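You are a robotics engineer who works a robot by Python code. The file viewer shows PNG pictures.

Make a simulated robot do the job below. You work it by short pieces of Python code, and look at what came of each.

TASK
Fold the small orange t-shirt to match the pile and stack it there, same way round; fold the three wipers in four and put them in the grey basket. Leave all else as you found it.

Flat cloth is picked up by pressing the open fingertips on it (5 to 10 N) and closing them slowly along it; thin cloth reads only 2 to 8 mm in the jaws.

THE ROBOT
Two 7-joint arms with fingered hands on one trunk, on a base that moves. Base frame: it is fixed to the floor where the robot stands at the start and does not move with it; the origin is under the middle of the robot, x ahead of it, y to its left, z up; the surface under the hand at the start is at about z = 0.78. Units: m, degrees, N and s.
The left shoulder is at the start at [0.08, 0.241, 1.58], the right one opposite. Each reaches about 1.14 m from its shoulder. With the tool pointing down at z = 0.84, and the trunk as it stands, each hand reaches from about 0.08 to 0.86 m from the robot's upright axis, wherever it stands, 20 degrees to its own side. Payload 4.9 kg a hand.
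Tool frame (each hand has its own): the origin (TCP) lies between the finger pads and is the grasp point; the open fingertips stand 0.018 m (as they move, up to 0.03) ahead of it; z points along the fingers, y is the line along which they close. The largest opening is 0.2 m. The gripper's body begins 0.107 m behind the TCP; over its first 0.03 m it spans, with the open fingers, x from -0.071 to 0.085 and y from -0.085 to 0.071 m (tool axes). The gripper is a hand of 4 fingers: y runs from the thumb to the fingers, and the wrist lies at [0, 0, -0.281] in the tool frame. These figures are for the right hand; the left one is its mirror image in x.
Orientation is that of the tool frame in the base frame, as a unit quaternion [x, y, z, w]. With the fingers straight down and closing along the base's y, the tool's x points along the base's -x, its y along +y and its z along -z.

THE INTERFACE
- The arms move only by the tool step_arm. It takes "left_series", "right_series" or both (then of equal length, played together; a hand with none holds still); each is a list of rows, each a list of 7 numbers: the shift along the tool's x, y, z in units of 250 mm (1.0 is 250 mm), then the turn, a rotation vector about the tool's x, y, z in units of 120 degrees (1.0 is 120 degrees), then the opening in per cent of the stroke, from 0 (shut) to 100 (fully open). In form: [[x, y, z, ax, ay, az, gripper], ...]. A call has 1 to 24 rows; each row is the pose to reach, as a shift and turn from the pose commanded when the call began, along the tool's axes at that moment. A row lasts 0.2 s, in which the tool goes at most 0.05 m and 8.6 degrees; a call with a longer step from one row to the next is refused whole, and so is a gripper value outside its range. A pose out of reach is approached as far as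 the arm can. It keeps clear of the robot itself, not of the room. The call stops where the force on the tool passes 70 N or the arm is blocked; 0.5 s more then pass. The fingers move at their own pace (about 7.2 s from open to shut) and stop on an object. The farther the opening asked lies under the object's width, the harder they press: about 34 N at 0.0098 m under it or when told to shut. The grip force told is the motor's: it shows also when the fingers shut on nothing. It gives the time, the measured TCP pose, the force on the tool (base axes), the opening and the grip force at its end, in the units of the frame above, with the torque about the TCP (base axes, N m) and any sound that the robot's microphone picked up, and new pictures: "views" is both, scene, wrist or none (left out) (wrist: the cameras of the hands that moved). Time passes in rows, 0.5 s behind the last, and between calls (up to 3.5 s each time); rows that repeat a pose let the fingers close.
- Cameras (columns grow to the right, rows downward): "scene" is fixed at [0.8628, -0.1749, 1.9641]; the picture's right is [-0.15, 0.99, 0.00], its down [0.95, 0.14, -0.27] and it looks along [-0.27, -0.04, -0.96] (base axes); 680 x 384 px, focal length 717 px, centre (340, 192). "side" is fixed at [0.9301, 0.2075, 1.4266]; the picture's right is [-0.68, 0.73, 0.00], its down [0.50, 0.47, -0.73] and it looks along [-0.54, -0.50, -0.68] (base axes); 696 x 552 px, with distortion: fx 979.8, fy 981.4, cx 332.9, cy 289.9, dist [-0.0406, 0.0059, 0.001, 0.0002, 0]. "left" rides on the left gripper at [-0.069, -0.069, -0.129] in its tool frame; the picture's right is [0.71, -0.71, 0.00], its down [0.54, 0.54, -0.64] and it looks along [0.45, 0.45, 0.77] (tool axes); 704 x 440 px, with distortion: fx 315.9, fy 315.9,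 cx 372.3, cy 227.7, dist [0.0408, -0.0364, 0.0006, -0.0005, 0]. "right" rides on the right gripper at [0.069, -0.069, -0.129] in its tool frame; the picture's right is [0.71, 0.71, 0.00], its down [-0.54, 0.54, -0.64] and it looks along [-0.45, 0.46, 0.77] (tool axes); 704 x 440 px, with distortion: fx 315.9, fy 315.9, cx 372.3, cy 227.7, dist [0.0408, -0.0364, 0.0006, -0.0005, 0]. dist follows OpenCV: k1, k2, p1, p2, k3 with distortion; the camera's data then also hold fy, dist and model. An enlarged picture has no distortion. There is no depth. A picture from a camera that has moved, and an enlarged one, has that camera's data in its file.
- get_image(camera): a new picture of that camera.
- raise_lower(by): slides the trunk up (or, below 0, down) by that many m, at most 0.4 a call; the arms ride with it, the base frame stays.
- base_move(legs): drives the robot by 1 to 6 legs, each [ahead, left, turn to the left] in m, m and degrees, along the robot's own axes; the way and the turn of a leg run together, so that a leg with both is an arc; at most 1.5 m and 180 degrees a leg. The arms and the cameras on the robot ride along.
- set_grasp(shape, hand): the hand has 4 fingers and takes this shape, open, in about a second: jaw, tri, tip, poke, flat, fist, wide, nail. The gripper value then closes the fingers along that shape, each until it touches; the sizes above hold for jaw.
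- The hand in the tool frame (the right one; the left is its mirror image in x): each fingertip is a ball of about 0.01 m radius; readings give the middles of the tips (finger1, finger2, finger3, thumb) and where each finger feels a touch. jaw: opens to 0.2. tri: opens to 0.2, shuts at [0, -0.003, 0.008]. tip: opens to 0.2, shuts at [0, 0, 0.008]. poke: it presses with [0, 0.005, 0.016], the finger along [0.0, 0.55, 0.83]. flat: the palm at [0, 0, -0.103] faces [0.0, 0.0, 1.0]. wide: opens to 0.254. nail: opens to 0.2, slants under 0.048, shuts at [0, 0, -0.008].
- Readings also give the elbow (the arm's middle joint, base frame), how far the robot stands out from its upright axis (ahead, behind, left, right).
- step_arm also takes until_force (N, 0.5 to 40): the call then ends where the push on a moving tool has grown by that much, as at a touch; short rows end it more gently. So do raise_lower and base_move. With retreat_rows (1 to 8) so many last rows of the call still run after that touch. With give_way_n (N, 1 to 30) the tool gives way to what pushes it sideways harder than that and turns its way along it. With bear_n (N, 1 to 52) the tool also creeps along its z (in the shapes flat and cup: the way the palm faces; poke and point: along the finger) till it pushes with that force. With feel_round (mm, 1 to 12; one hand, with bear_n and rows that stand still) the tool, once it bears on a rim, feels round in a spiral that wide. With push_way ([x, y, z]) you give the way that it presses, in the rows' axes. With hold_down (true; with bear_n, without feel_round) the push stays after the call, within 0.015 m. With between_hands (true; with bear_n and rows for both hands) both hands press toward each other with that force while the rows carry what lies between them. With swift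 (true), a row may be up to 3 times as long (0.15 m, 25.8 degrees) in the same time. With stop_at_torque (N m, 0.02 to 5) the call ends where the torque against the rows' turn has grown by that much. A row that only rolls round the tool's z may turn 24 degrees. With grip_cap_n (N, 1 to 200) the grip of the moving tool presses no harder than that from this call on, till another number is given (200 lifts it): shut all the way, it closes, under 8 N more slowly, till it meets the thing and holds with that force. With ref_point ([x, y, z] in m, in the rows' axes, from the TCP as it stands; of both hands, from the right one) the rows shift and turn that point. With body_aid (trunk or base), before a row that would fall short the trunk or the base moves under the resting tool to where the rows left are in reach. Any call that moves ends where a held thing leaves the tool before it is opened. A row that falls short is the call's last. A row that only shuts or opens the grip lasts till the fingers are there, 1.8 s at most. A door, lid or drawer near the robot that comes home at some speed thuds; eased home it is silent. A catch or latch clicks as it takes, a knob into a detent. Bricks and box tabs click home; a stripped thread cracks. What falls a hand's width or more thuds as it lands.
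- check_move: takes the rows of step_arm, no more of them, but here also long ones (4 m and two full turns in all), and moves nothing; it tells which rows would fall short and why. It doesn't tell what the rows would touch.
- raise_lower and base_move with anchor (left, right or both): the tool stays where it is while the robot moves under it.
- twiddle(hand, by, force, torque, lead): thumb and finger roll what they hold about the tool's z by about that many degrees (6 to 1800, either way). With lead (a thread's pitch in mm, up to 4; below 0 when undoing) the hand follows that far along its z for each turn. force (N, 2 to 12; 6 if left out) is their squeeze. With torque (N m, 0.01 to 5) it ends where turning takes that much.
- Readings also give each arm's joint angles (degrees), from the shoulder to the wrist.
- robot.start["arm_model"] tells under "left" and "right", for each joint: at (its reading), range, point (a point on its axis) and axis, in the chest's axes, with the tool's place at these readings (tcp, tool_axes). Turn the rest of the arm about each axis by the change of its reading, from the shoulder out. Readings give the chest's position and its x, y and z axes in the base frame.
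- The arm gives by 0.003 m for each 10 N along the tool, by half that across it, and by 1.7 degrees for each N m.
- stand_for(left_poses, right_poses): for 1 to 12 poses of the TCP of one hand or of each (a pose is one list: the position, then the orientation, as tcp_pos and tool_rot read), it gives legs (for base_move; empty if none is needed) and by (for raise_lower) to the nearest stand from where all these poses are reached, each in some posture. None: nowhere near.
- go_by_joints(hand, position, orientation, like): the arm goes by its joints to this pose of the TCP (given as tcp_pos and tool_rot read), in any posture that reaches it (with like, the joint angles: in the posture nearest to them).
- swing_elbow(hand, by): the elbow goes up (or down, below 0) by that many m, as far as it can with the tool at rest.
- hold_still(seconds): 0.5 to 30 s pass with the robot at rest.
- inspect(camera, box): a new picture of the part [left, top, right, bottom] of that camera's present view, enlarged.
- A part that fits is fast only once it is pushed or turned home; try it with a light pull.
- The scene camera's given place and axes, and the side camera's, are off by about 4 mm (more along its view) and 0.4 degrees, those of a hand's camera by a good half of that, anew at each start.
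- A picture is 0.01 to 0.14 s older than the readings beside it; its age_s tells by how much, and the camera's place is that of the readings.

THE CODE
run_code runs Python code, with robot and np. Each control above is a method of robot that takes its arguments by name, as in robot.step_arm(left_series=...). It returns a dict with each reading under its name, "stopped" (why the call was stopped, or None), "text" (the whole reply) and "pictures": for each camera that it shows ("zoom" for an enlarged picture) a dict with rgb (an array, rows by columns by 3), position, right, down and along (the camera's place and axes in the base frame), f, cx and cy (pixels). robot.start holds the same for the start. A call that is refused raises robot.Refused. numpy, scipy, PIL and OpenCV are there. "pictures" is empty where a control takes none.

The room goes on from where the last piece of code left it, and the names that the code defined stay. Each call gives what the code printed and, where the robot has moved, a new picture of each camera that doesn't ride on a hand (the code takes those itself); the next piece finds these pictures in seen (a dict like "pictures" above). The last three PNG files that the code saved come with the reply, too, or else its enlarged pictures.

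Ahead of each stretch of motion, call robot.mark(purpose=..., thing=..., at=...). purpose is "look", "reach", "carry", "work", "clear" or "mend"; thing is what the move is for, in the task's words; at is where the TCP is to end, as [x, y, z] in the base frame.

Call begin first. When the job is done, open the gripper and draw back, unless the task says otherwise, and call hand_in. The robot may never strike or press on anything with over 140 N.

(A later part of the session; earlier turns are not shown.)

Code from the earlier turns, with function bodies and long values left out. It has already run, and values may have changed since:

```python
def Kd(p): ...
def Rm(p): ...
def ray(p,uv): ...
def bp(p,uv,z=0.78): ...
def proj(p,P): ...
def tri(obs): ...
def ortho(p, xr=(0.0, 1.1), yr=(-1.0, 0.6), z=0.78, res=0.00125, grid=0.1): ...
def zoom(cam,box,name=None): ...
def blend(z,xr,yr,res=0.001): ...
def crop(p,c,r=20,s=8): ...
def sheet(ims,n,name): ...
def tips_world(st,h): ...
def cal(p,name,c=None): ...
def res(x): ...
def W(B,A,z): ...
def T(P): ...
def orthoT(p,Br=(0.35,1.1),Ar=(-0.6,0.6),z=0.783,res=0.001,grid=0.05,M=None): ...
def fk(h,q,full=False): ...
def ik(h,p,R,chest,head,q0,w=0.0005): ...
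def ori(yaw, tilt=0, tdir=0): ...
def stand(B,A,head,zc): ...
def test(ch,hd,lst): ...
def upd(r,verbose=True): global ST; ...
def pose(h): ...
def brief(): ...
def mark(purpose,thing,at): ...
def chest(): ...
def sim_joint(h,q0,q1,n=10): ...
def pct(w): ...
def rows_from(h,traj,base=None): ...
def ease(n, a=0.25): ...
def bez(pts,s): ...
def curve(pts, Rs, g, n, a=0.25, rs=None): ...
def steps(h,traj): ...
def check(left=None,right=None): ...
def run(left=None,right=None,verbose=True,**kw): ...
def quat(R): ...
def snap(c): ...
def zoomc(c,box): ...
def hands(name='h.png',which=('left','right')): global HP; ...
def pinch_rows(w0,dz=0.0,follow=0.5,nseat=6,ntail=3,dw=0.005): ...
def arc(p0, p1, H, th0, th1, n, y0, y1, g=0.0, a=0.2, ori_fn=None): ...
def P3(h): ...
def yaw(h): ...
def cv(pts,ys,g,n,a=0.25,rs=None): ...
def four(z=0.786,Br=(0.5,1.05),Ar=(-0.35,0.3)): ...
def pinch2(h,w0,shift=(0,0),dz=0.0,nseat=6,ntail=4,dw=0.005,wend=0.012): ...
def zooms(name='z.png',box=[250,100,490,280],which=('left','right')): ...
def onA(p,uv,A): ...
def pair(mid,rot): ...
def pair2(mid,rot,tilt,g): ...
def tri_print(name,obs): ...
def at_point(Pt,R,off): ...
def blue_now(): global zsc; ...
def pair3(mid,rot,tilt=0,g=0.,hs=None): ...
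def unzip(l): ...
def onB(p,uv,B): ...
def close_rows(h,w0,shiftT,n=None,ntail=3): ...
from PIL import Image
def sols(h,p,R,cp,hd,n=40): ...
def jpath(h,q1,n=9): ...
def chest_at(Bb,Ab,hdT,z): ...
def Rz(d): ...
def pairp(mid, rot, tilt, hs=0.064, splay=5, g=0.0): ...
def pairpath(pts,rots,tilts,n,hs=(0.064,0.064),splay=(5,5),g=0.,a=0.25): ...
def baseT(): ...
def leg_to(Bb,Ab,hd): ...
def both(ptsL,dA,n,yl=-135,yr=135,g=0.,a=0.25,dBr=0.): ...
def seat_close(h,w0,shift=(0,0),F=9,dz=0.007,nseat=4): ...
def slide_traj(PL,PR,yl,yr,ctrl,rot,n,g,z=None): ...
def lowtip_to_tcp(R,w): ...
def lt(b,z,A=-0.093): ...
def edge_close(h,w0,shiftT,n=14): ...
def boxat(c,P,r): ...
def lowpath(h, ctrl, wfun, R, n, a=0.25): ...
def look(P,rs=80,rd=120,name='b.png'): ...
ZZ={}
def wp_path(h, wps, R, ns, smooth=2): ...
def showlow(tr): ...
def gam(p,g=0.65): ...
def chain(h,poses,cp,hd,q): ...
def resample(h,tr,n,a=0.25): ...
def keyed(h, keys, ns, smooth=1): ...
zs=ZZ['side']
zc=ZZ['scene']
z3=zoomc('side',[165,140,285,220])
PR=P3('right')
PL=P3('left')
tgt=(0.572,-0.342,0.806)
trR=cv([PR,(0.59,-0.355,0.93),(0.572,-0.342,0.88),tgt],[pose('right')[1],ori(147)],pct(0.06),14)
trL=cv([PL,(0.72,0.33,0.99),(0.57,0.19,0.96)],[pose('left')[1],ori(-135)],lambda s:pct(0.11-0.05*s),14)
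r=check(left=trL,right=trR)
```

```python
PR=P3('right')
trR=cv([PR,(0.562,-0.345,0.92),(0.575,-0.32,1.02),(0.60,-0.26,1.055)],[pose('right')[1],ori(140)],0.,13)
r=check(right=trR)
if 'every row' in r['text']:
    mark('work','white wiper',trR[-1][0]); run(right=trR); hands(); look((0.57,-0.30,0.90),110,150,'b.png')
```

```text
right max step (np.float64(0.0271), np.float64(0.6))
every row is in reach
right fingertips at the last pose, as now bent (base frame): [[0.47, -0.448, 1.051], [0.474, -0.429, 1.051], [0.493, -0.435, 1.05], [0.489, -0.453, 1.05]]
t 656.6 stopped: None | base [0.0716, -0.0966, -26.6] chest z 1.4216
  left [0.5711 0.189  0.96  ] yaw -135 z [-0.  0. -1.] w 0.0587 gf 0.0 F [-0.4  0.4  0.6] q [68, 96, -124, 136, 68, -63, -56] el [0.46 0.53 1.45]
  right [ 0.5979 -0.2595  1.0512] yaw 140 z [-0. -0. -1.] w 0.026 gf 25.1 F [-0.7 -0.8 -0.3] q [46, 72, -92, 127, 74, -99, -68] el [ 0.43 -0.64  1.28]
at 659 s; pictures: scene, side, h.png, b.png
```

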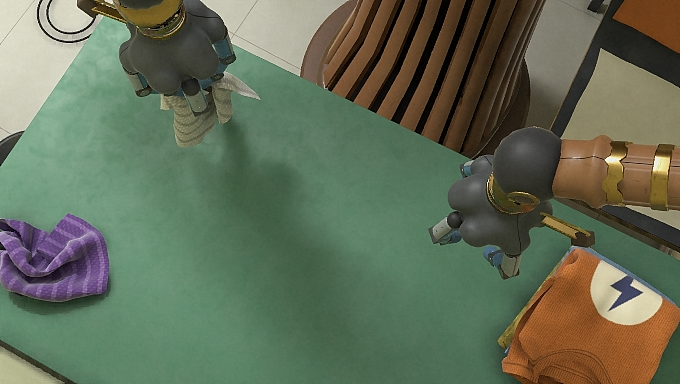

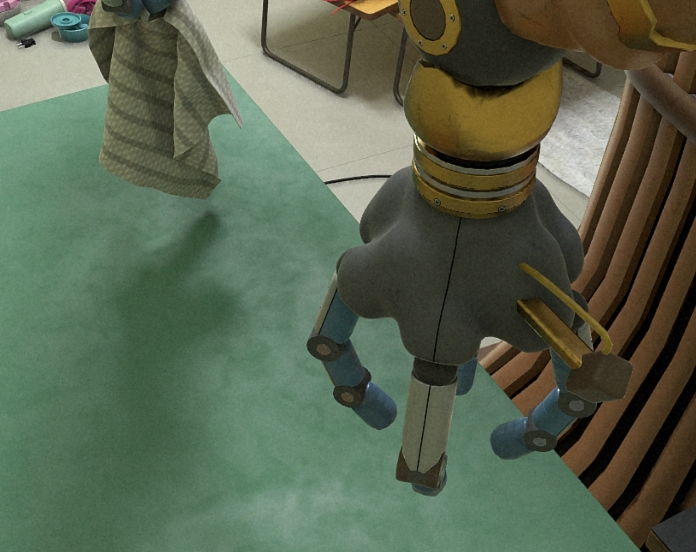

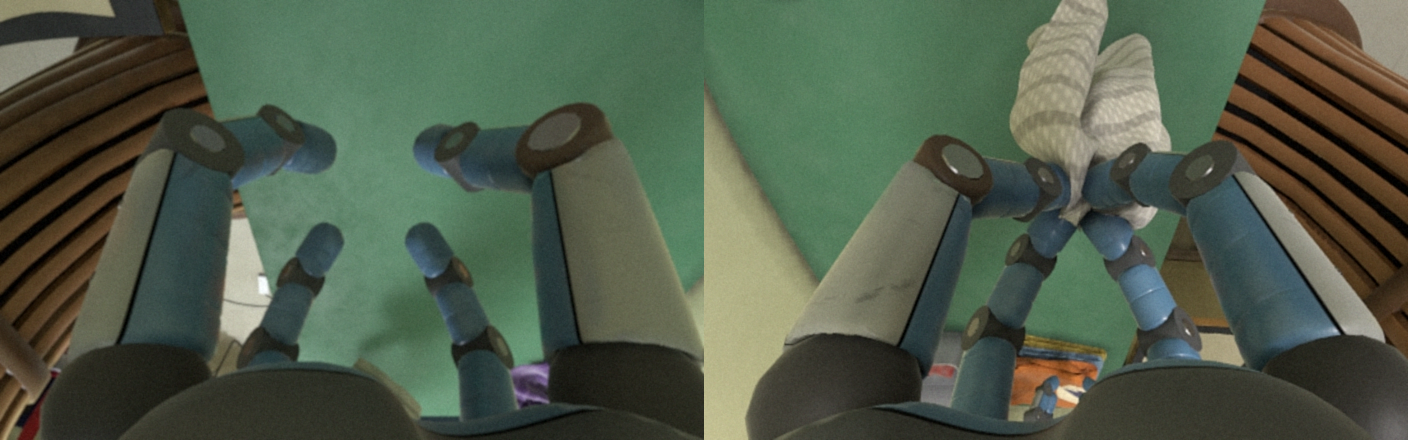

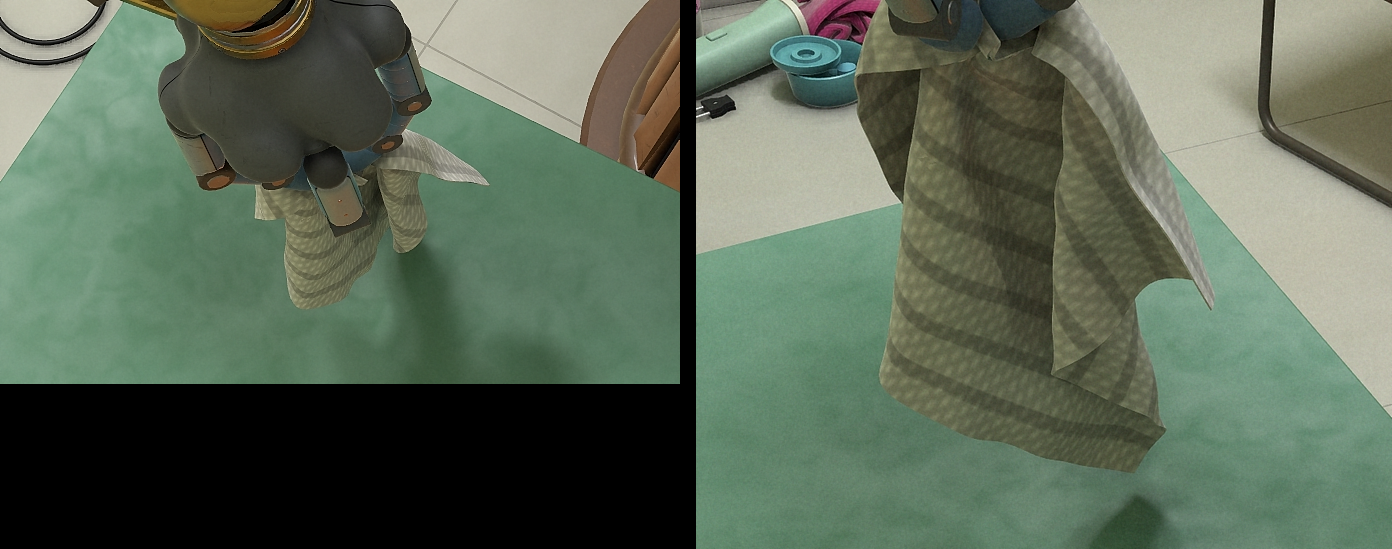

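```python
zs=ZZ['side']; zc=ZZ['scene']
for nm,a,b in [('C1',(1213,308),(489,185)),('C4',(1135,470),(405,252)),('b1',(1165,430),(427,235)),('fold',(880,380),(297,307)),('C2?',(860,75),(256,218)),('pleat',(1055,375),(378,175))]:
    X,e=tri([(zs,(a[0]-696,a[1])),(zc,b)]); print(nm,T(X).round(3),e)
z1=zoomc('scene',[140,50,280,160]); z2=zoomc('side',[60,0,270,210]); z3=zoomc('right',[270,0,490,250])
sheet([gam(z1,0.8),gam(z2,0.7),gam(z3,0.9)],2,'a.png')
```

```text
C1 [ 0.531 -0.204  0.928] [array([ 7.3, -2.9]), array([-2.8,  3.7])]
C4 [ 0.558 -0.269  0.809] [array([-12.9,   4.8]), array([ 4.9, -6.6])]
b1 [ 0.547 -0.251  0.839] [array([-12. ,   4.4]), array([ 4.6, -6.1])]
fold [ 0.651 -0.294  0.875] [array([-1.6,  0.6]), array([ 0.6, -0.9])]
C2? [ 0.637 -0.296  1.01 ] [array([-7.6,  2.7]), array([ 2.8, -4. ])]
pleat [ 0.552 -0.304  0.849] [array([ 40.4, -18.5]), array([-14.4,  23. ])]
at 660 s; pictures: a.png
```

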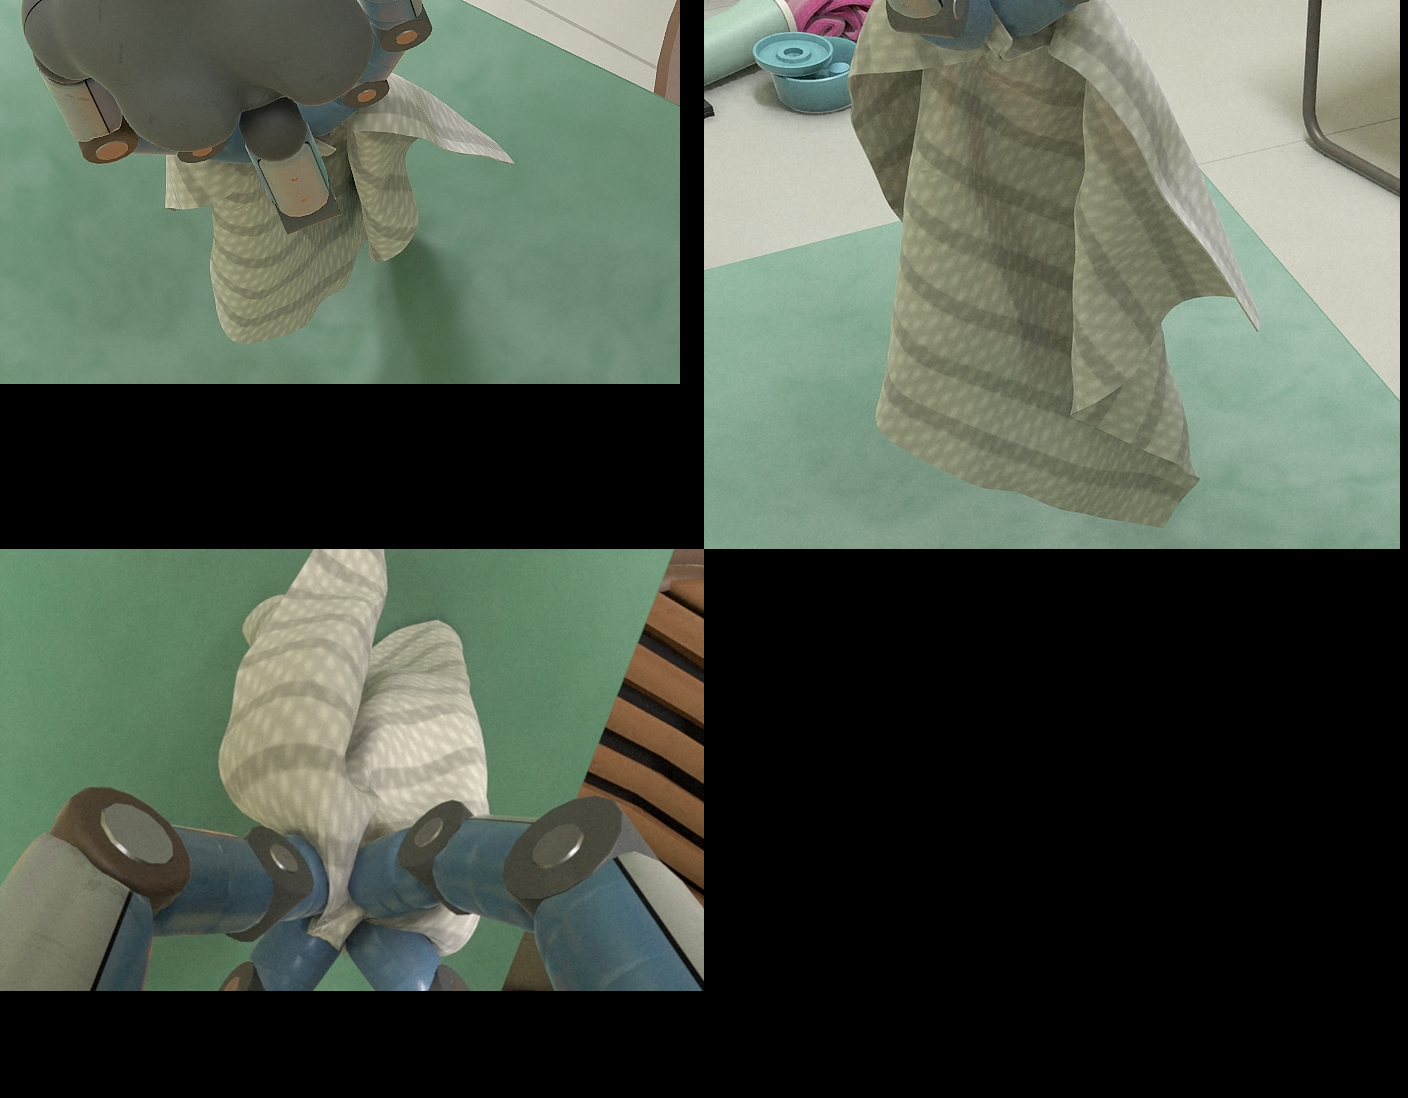

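```python
PR=P3('right')
trR=cv([PR,(0.59,-0.16,0.985),(0.585,-0.06,0.92),(0.63,-0.035,0.86),(0.705,-0.025,0.815)],[pose('right')[1],ori(137)],0.,19)
r=check(right=trR)
if 'every row' in r['text']:
    mark('work','white wiper',trR[-1][0]); run(right=trR); hands(); four(0.785,(0.42,0.86),(-0.36,0.16))
```

```text
right max step (np.float64(0.0244), np.float64(0.2))
every row is in reach
right fingertips at the last pose, as now bent (base frame): [[0.649, -0.261, 0.813], [0.654, -0.243, 0.813], [0.673, -0.25, 0.813], [0.667, -0.268, 0.812]]
t 664.4 stopped: None | base [0.0716, -0.0966, -26.6] chest z 1.423
  left [0.571  0.1891 0.96  ] yaw -135 z [ 0.  0. -1.] w 0.0587 gf 0.0 F [-0.4  0.9  0.2] q [68, 96, -124, 136, 68, -63, -56] el [0.46 0.53 1.45]
  right [ 0.7062 -0.0256  0.8159] yaw 137 z [-0.  0. -1.] w 0.026 gf 24.7 F [-0.8 -1.1  0. ] q [10, 58, -95, 81, 59, -81, -69] el [ 0.52 -0.39  1.18]
at 664 s; pictures: scene, side, h.png, o1.png
```

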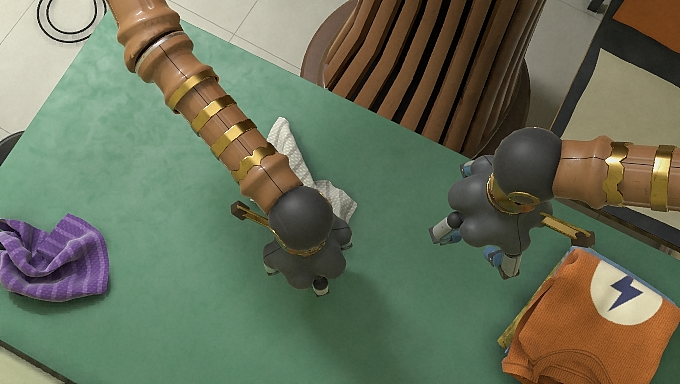

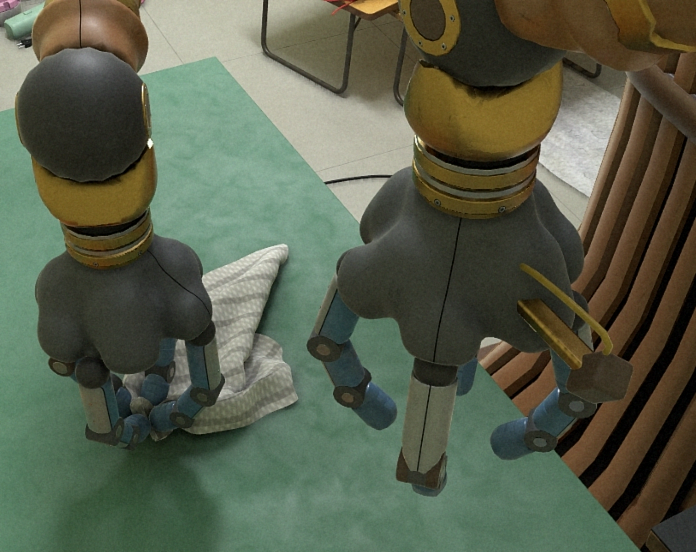

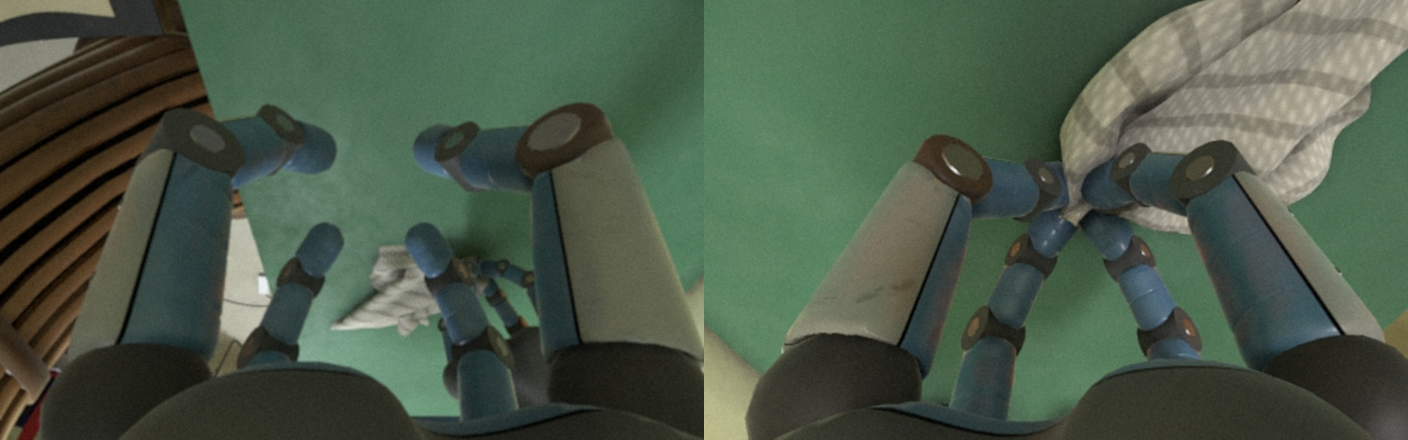

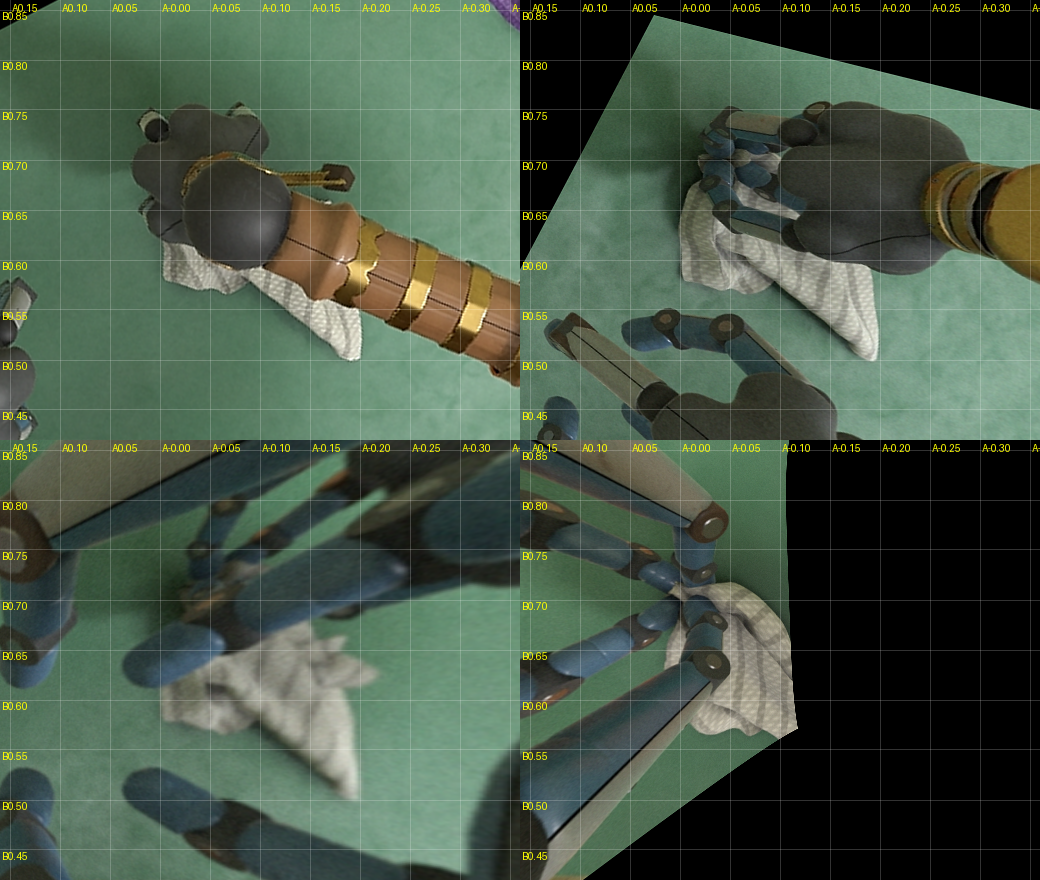

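```python
z1=zoomc('scene',[250,105,380,235]); z2=zoomc('side',[110,230,330,460]); z3=zoomc('left',[320,220,520,350]); z4=zoomc('right',[340,0,704,250])
sheet([gam(z1,0.9),gam(z2,0.9),gam(z3,0.8),gam(z4,0.9)],2,'a.png')
```

```text
at 664 s; pictures: a.png
```

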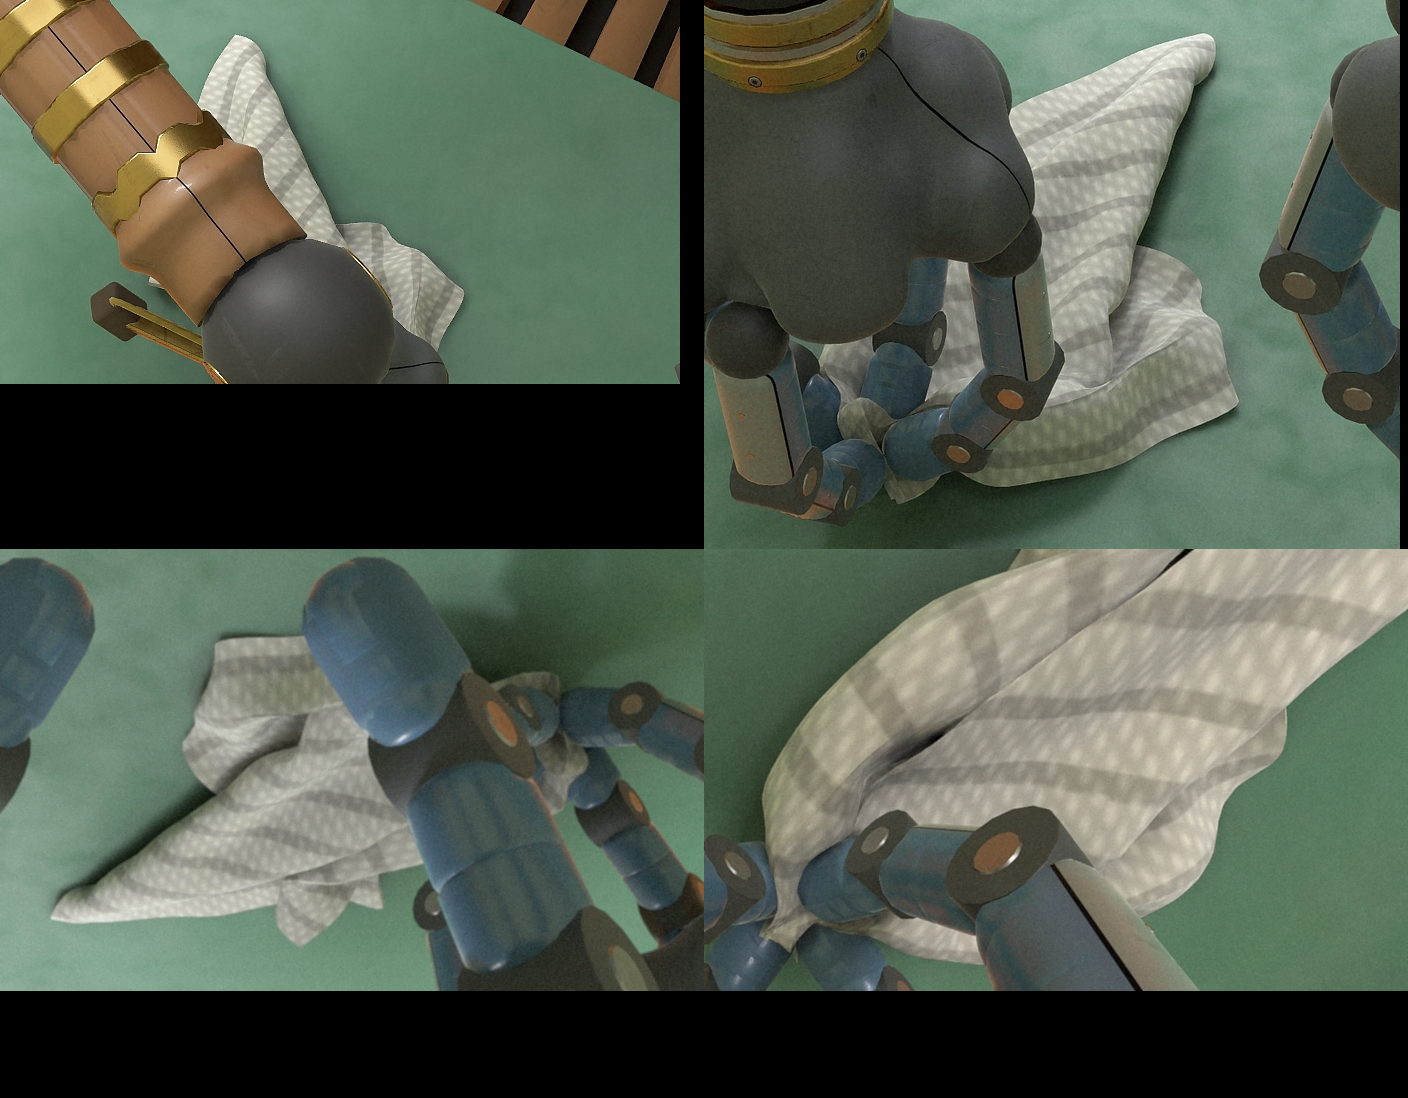

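```python
PR=P3('right')
trR=keyed('right',[(0.725,-0.022,0.86,ori(145),0.0),(0.752,-0.018,0.882,ori(155),0.0),(0.745,-0.018,0.85,ori(157),0.0),(0.722,-0.02,0.818,ori(152),0.0)],[3,3,3,4],smooth=2)
r=check(right=trR)
if 'every row' in r['text']:
    mark('work','white wiper',trR[-1][0]); run(right=trR); hands()
    z1=zoomc('scene',[250,115,390,275]); z2=zoomc('side',[70,240,330,490]); z3=zoomc('left',[320,220,540,350])
    sheet([gam(z1,0.9),gam(z2,0.9),gam(z3,0.8)],2,'a.png')
```

```text
right max step (np.float64(0.016), np.float64(3.3))
every row is in reach
right fingertips at the last pose, as now bent (base frame): [[0.668, -0.264, 0.815], [0.668, -0.245, 0.815], [0.688, -0.246, 0.815], [0.687, -0.265, 0.814]]
t 667.9 stopped: None | base [0.0716, -0.0966, -26.6] chest z 1.4233
  left [0.5711 0.1891 0.9599] yaw -135 z [ 0.  0. -1.] w 0.0587 gf 0.1 F [-0.4  0.8  0.2] q [68, 96, -124, 136, 68, -63, -56] el [0.46 0.53 1.45]
  right [ 0.7225 -0.0203  0.8175] yaw 152 z [ 0.   -0.01 -1.  ] w 0.026 gf 25.0 F [-0.2 -0.6 -0.4] q [7, 60, -96, 78, 61, -79, -84] el [ 0.53 -0.38  1.2 ]
at 668 s; pictures: scene, side, h.png, a.png
```

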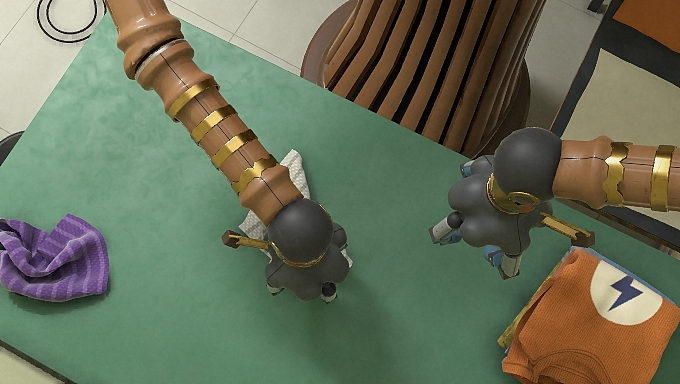

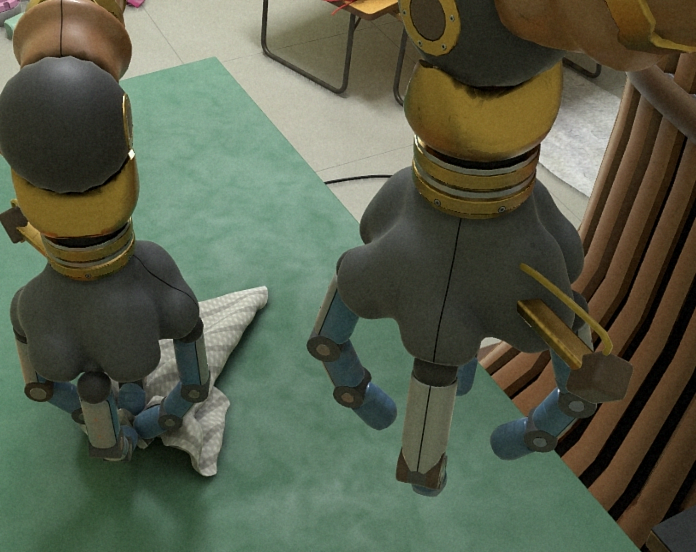

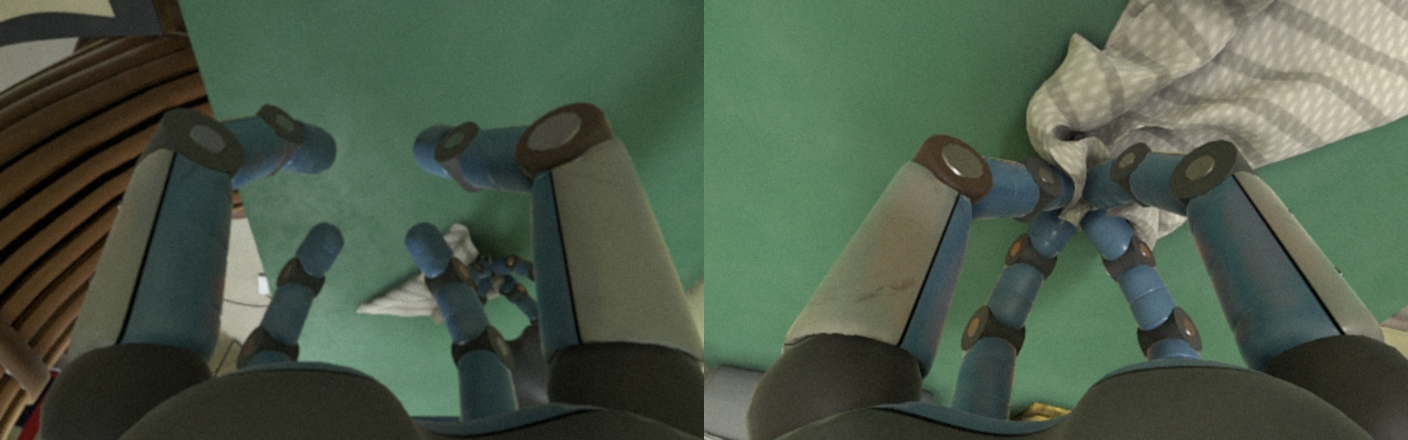

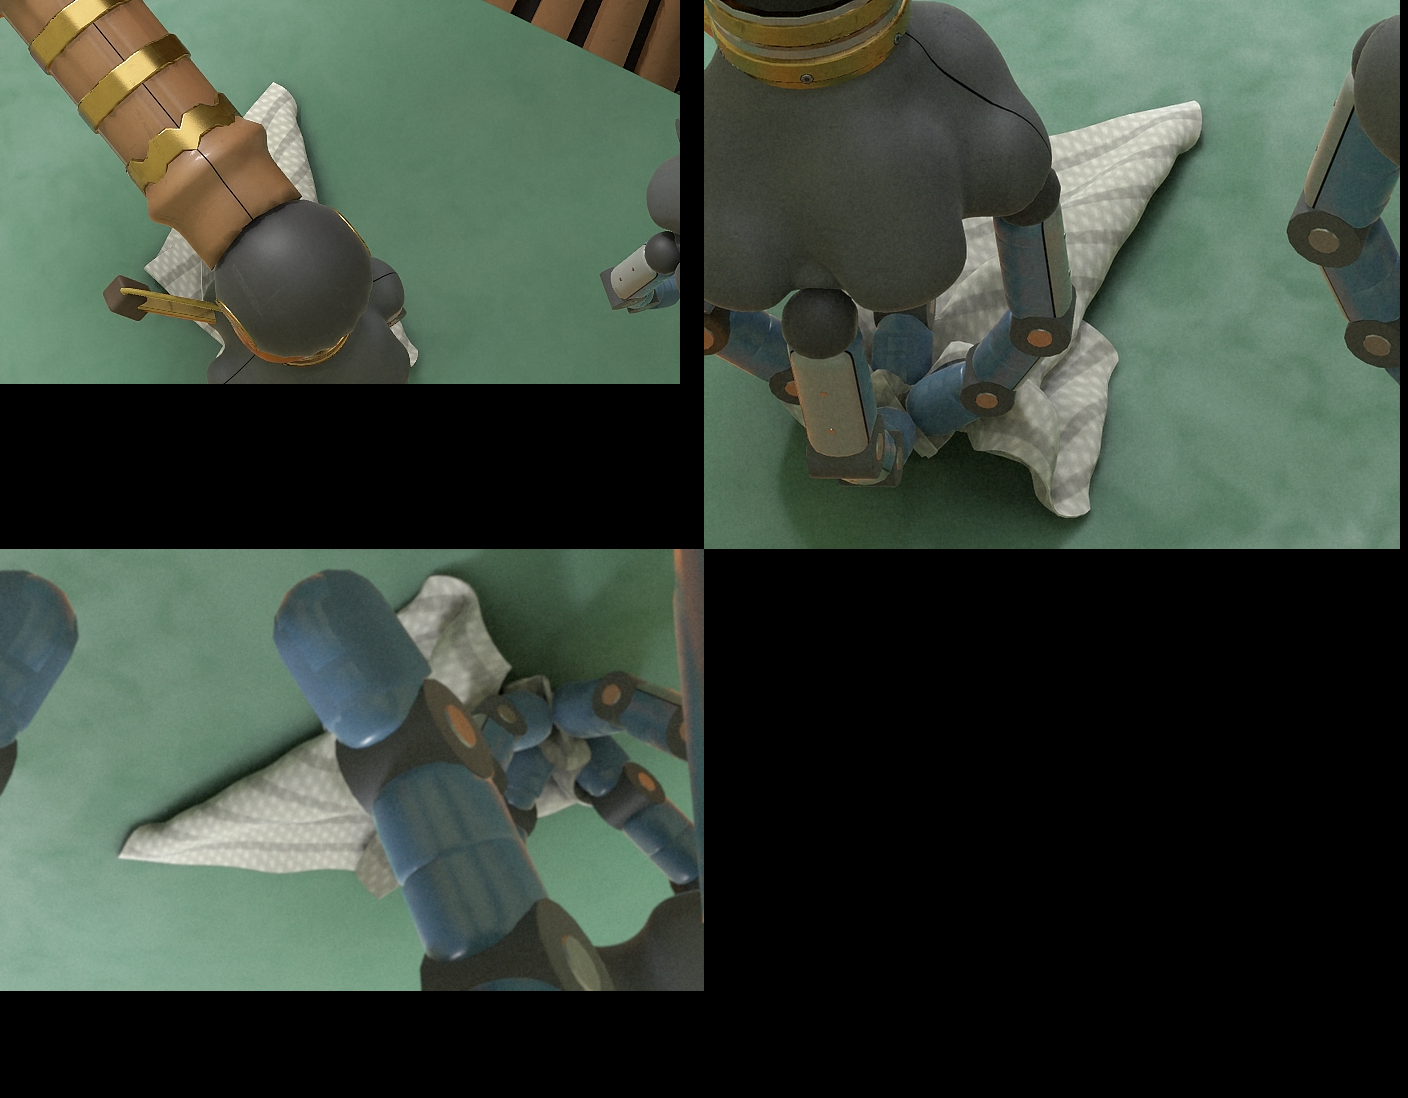

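```python
trR=keyed('right',[(0.722,-0.02,0.82,ori(152),0.056),(0.722,-0.03,0.88,ori(150),0.06),(0.72,-0.14,0.94,ori(145),0.06),(0.71,-0.27,0.94,ori(140),0.06)],[6,3,4,4],smooth=1)
r=check(right=trR)
if 'every row' in r['text']:
    mark('clear','white wiper',trR[-1][0]); run(right=trR); hands()
    z1=zoomc('scene',[225,125,385,285]); z2=zoomc('side',[50,250,310,500])
    sheet([gam(z1,0.9),gam(z2,0.9)],2,'a.png'); orthoT(z1,(0.5,0.8),(-0.25,0.1),0.786,0.0004,0.02).save('o.png')
```

```text
right max step (np.float64(0.0326), np.float64(1.3))
every row is in reach
right fingertips at the last pose, as now bent (base frame): [[0.571, -0.494, 0.936], [0.575, -0.475, 0.936], [0.594, -0.481, 0.936], [0.589, -0.499, 0.935]]
t 671.8 stopped: None | base [0.0716, -0.0966, -26.6] chest z 1.4221
  left [0.5709 0.1886 0.9601] yaw -135 z [-0.  0. -1.] w 0.0587 gf 0.1 F [-0.6  1.2 -0.3] q [69, 96, -124, 136, 68, -63, -56] el [0.46 0.53 1.45]
  right [ 0.7078 -0.2705  0.9396] yaw 140 z [-0.    0.01 -1.  ] w 0.0582 gf 0.1 F [-0.9 -1.  -1. ] q [41, 67, -97, 104, 66, -89, -83] el [ 0.45 -0.6   1.24]
at 672 s; pictures: scene, side, h.png, a.png, o.png
```

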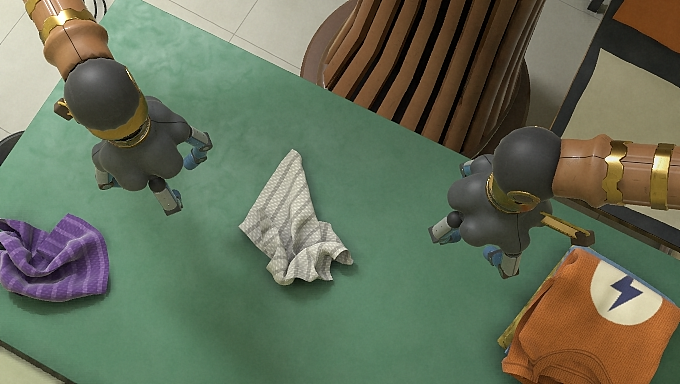

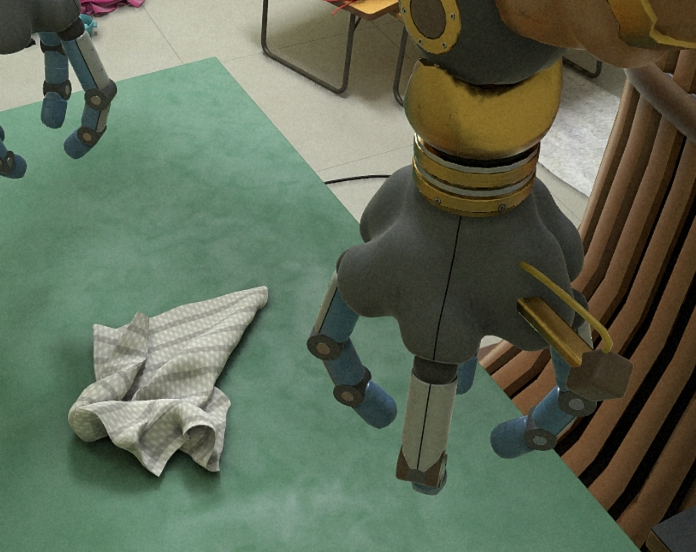

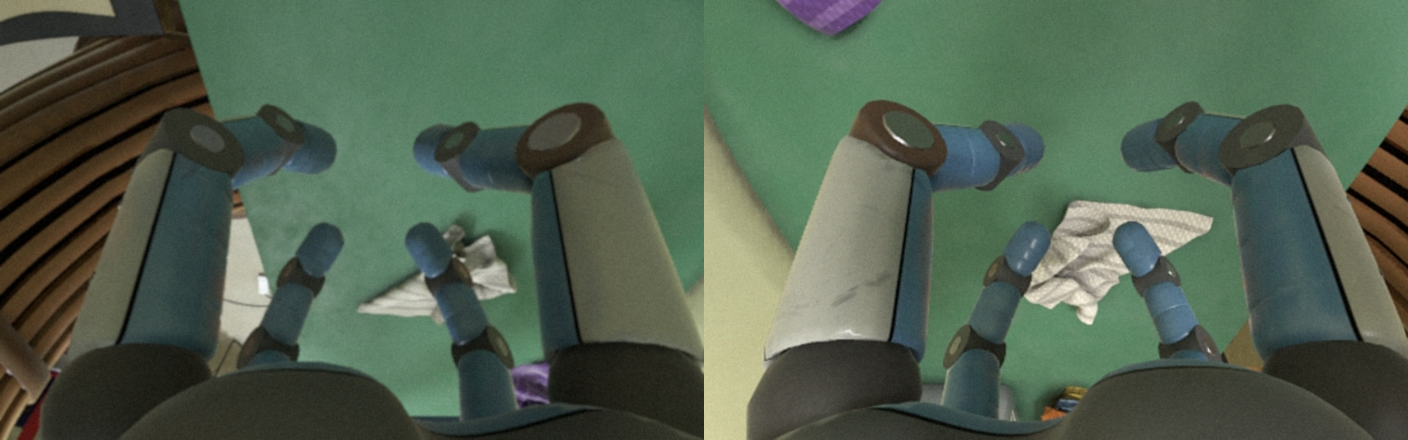

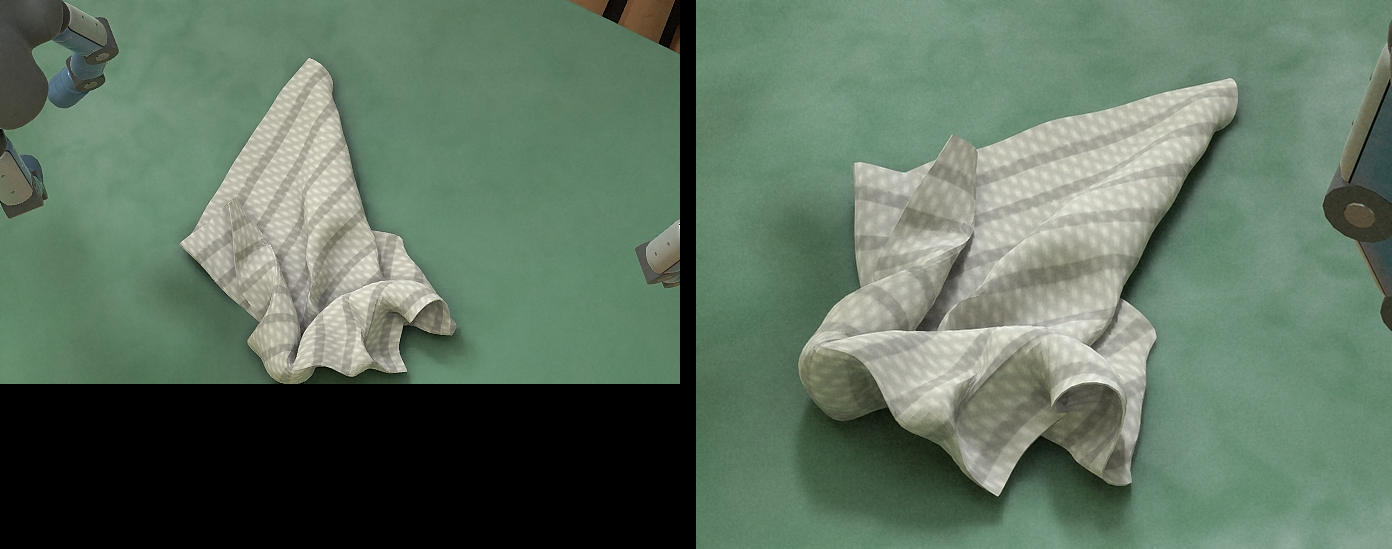

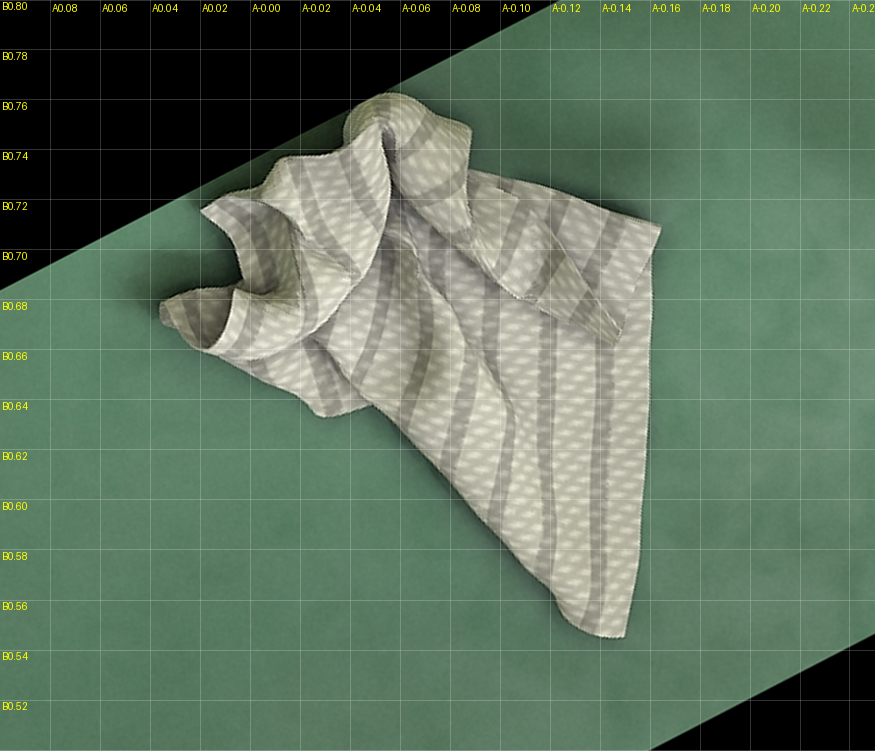

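```python
z1=zoomc('scene',[235,195,355,290]); z2=zoomc('side',[60,300,180,450]); z3=zoomc('right',[310,190,520,330]); z4=zoomc('side',[130,370,250,485])
def big(p,g=1.2,s=1.0):
    a=(p['rgb']/255.); a=np.clip((a-0.12)/0.78,0,1)**g; return Image.fromarray((255*a).astype(np.uint8))
sheet([big(z1),big(z2),big(z3),big(z4)],2,'a.png')
```

```text
at 672 s; pictures: a.png
```

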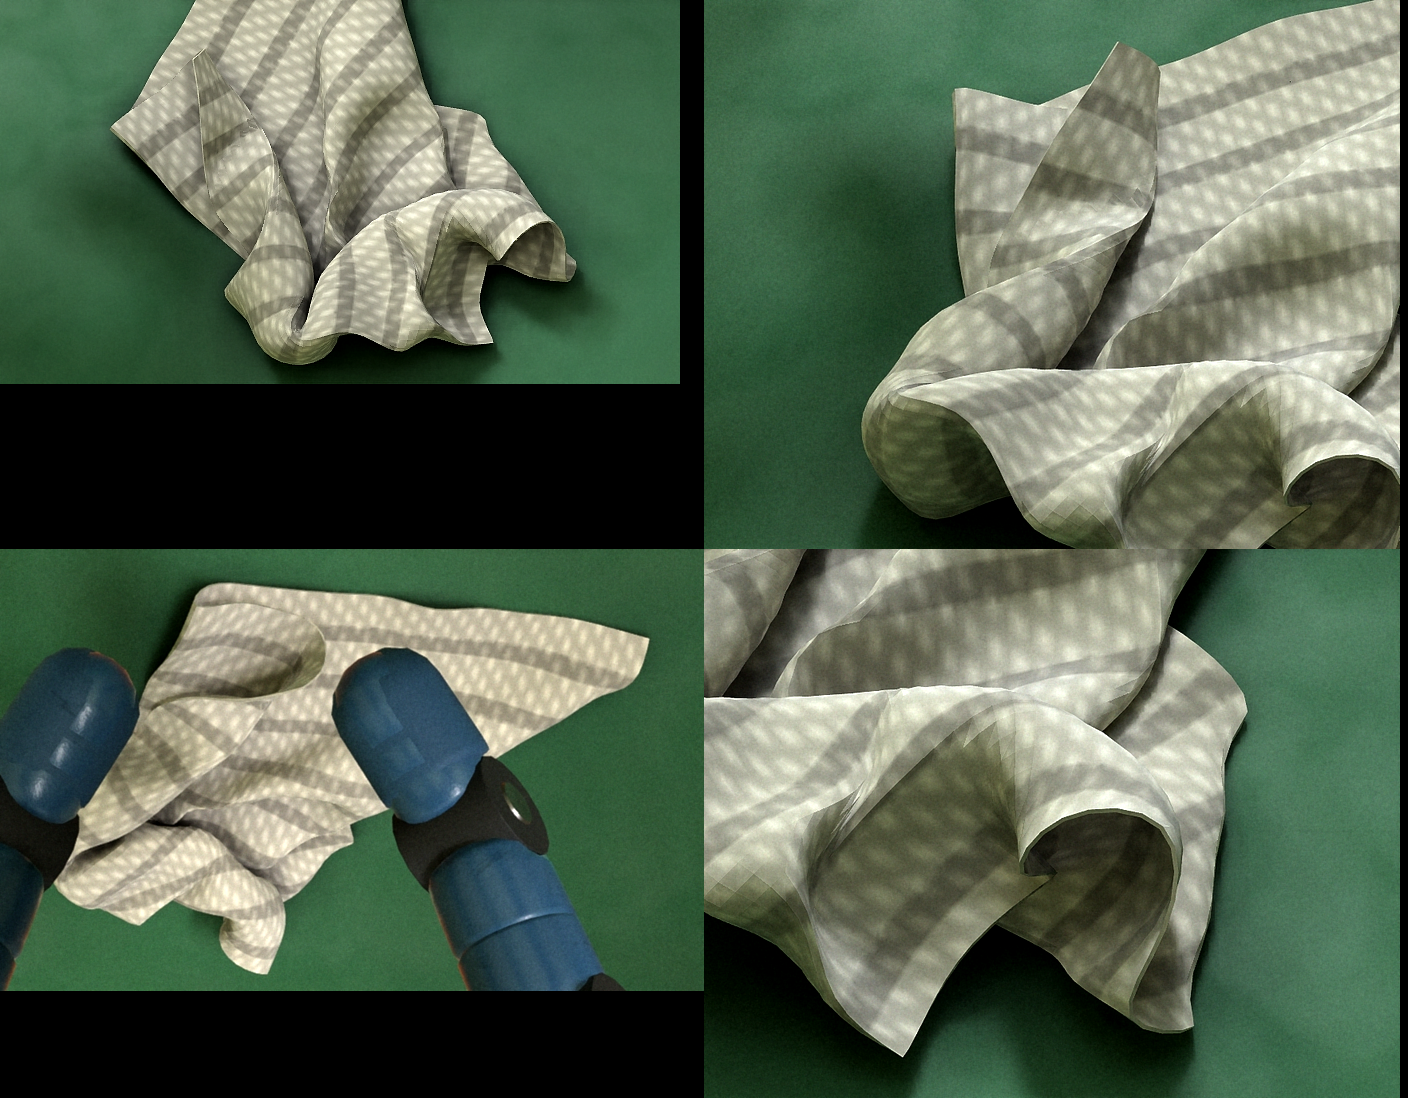

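```python
def t3(nm,obs):
    X,e=tri(obs); print(nm,T(X).round(3),[v.tolist() for v in e]); return T(X)
o2=lambda u,v:(u-704,v); o3=lambda u,v:(u,v-549); o4=lambda u,v:(u-704,v-549)
t3('flap tip',[(z1,(203,50)),(z2,o2(1118,43))])
t3('flap tip2',[(z1,(196,62)),(z2,o2(1118,43))])
t3('flap tip3',[(z1,(207,52)),(z2,o2(1160,70))])
t3('flap kink',[(z1,(262,130)),(z2,o2(1150,210)),(z3,o3(268,700))])
t3('fold pt',[(z1,(112,128)),(z2,o2(956,90)),(z3,o3(205,587))])
t3('C2',[(z1,(492,343)),(z4,o4(903,1055)),(z3,o3(140,924))])
t3('C1',[(z1,(570,280)),(z4,o4(1192,1025)),(z3,o3(268,973))])
t3('curl',[(z1,(498,260)),(z4,o4(1025,870))])
t3('archtop',[(z1,(540,218)),(z4,o4(1140,812))])
t3('e2',[(z1,(400,350)),(z4,o4(800,940))])
t3('roll',[(z1,(310,335)),(z2,o2(898,400))])
t3('ridge',[(z1,(450,190)),(z4,o4(1020,692))])
t3('low',[(z1,(484,117)),(z4,o4(1246,708)),(z3,o3(352,838))])
```

```text
flap tip [ 0.67  -0.14   0.815] [[-2.9, 4.9], [8.9, -3.8]]
flap tip2 [ 0.673 -0.14   0.814] [[0.7, -1.1], [-2.0, 0.8]]
flap tip3 [ 0.664 -0.141  0.799] [[1.2, -2.0], [-3.7, 1.5]]
flap kink [ 0.679 -0.109  0.784] [[-2.0, -6.2], [0.3, 7.0], [-3.7, 2.2]]
fold pt [ 0.708 -0.165  0.79 ] [[-3.3, -6.6], [4.3, 7.0], [-6.5, 3.0]]
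C2 [0.718 0.022 0.794] [[2.5, 3.5], [-16.5, -2.6], [6.8, -0.7]]
C1 [0.671 0.041 0.801] [[18.6, -16.9], [-0.5, -23.8], [-23.0, -9.0]]
curl [0.687 0.008 0.808] [[0.9, -1.5], [-3.9, 1.8]]
archtop [0.668 0.017 0.822] [[-0.5, 0.8], [2.2, -1.0]]
e2 [ 0.729 -0.012  0.787] [[8.6, -15.3], [-39.5, 17.5]]
roll [ 0.754 -0.042  0.828] [[-1.7, 3.3], [6.3, -2.9]]
ridge [ 0.674 -0.021  0.817] [[-1.2, 2.0], [5.2, -2.3]]
low [ 0.632 -0.029  0.78 ] [[-1.4, -2.5], [4.1, 2.6], [-2.7, 0.6]]
at 672 s; pictures: none, as the robot has not moved
```

```python
PR=P3('right'); tgt=(0.676,-0.129,0.804)
trR=cv([PR,(0.69,-0.17,0.93),(0.676,-0.129,0.90),tgt],[pose('right')[1],ori(100),ori(100)],lambda s:pct(0.058-0.010*min(1,2*s)),12,rs=[0,0.75,1])
r=check(right=trR)
if 'every row' in r['text']:
    mark('reach','white wiper',trR[-1][0]); run(right=trR); hands()
    z2=zoomc('side',[40,250,260,470]); z3=zoomc('right',[250,60,500,290])
    sheet([big(z2,1),big(z3,0.8)],2,'a.png')
```

```text
right max step (np.float64(0.023), np.float64(5.4))
every row is in reach
right fingertips at the last pose, as now bent (base frame): [[0.56, -0.336, 0.795], [0.605, -0.304, 0.795], [0.637, -0.349, 0.795], [0.592, -0.381, 0.795]]
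t 674.7 stopped: None | base [0.0716, -0.0966, -26.6] chest z 1.4215
  left [0.571  0.1891 0.9599] yaw -135 z [ 0.  0. -1.] w 0.0587 gf 0.1 F [-0.   0.9  0. ] q [68, 96, -124, 136, 68, -63, -56] el [0.46 0.53 1.45]
  right [ 0.6775 -0.1293  0.8033] yaw 100 z [ 0. -0. -1.] w 0.0484 gf 0.1 F [-0.3 -1.4 -0.1] q [27, 52, -98, 93, 51, -86, -37] el [ 0.46 -0.48  1.14]
at 675 s; pictures: scene, side, h.png, a.png
```

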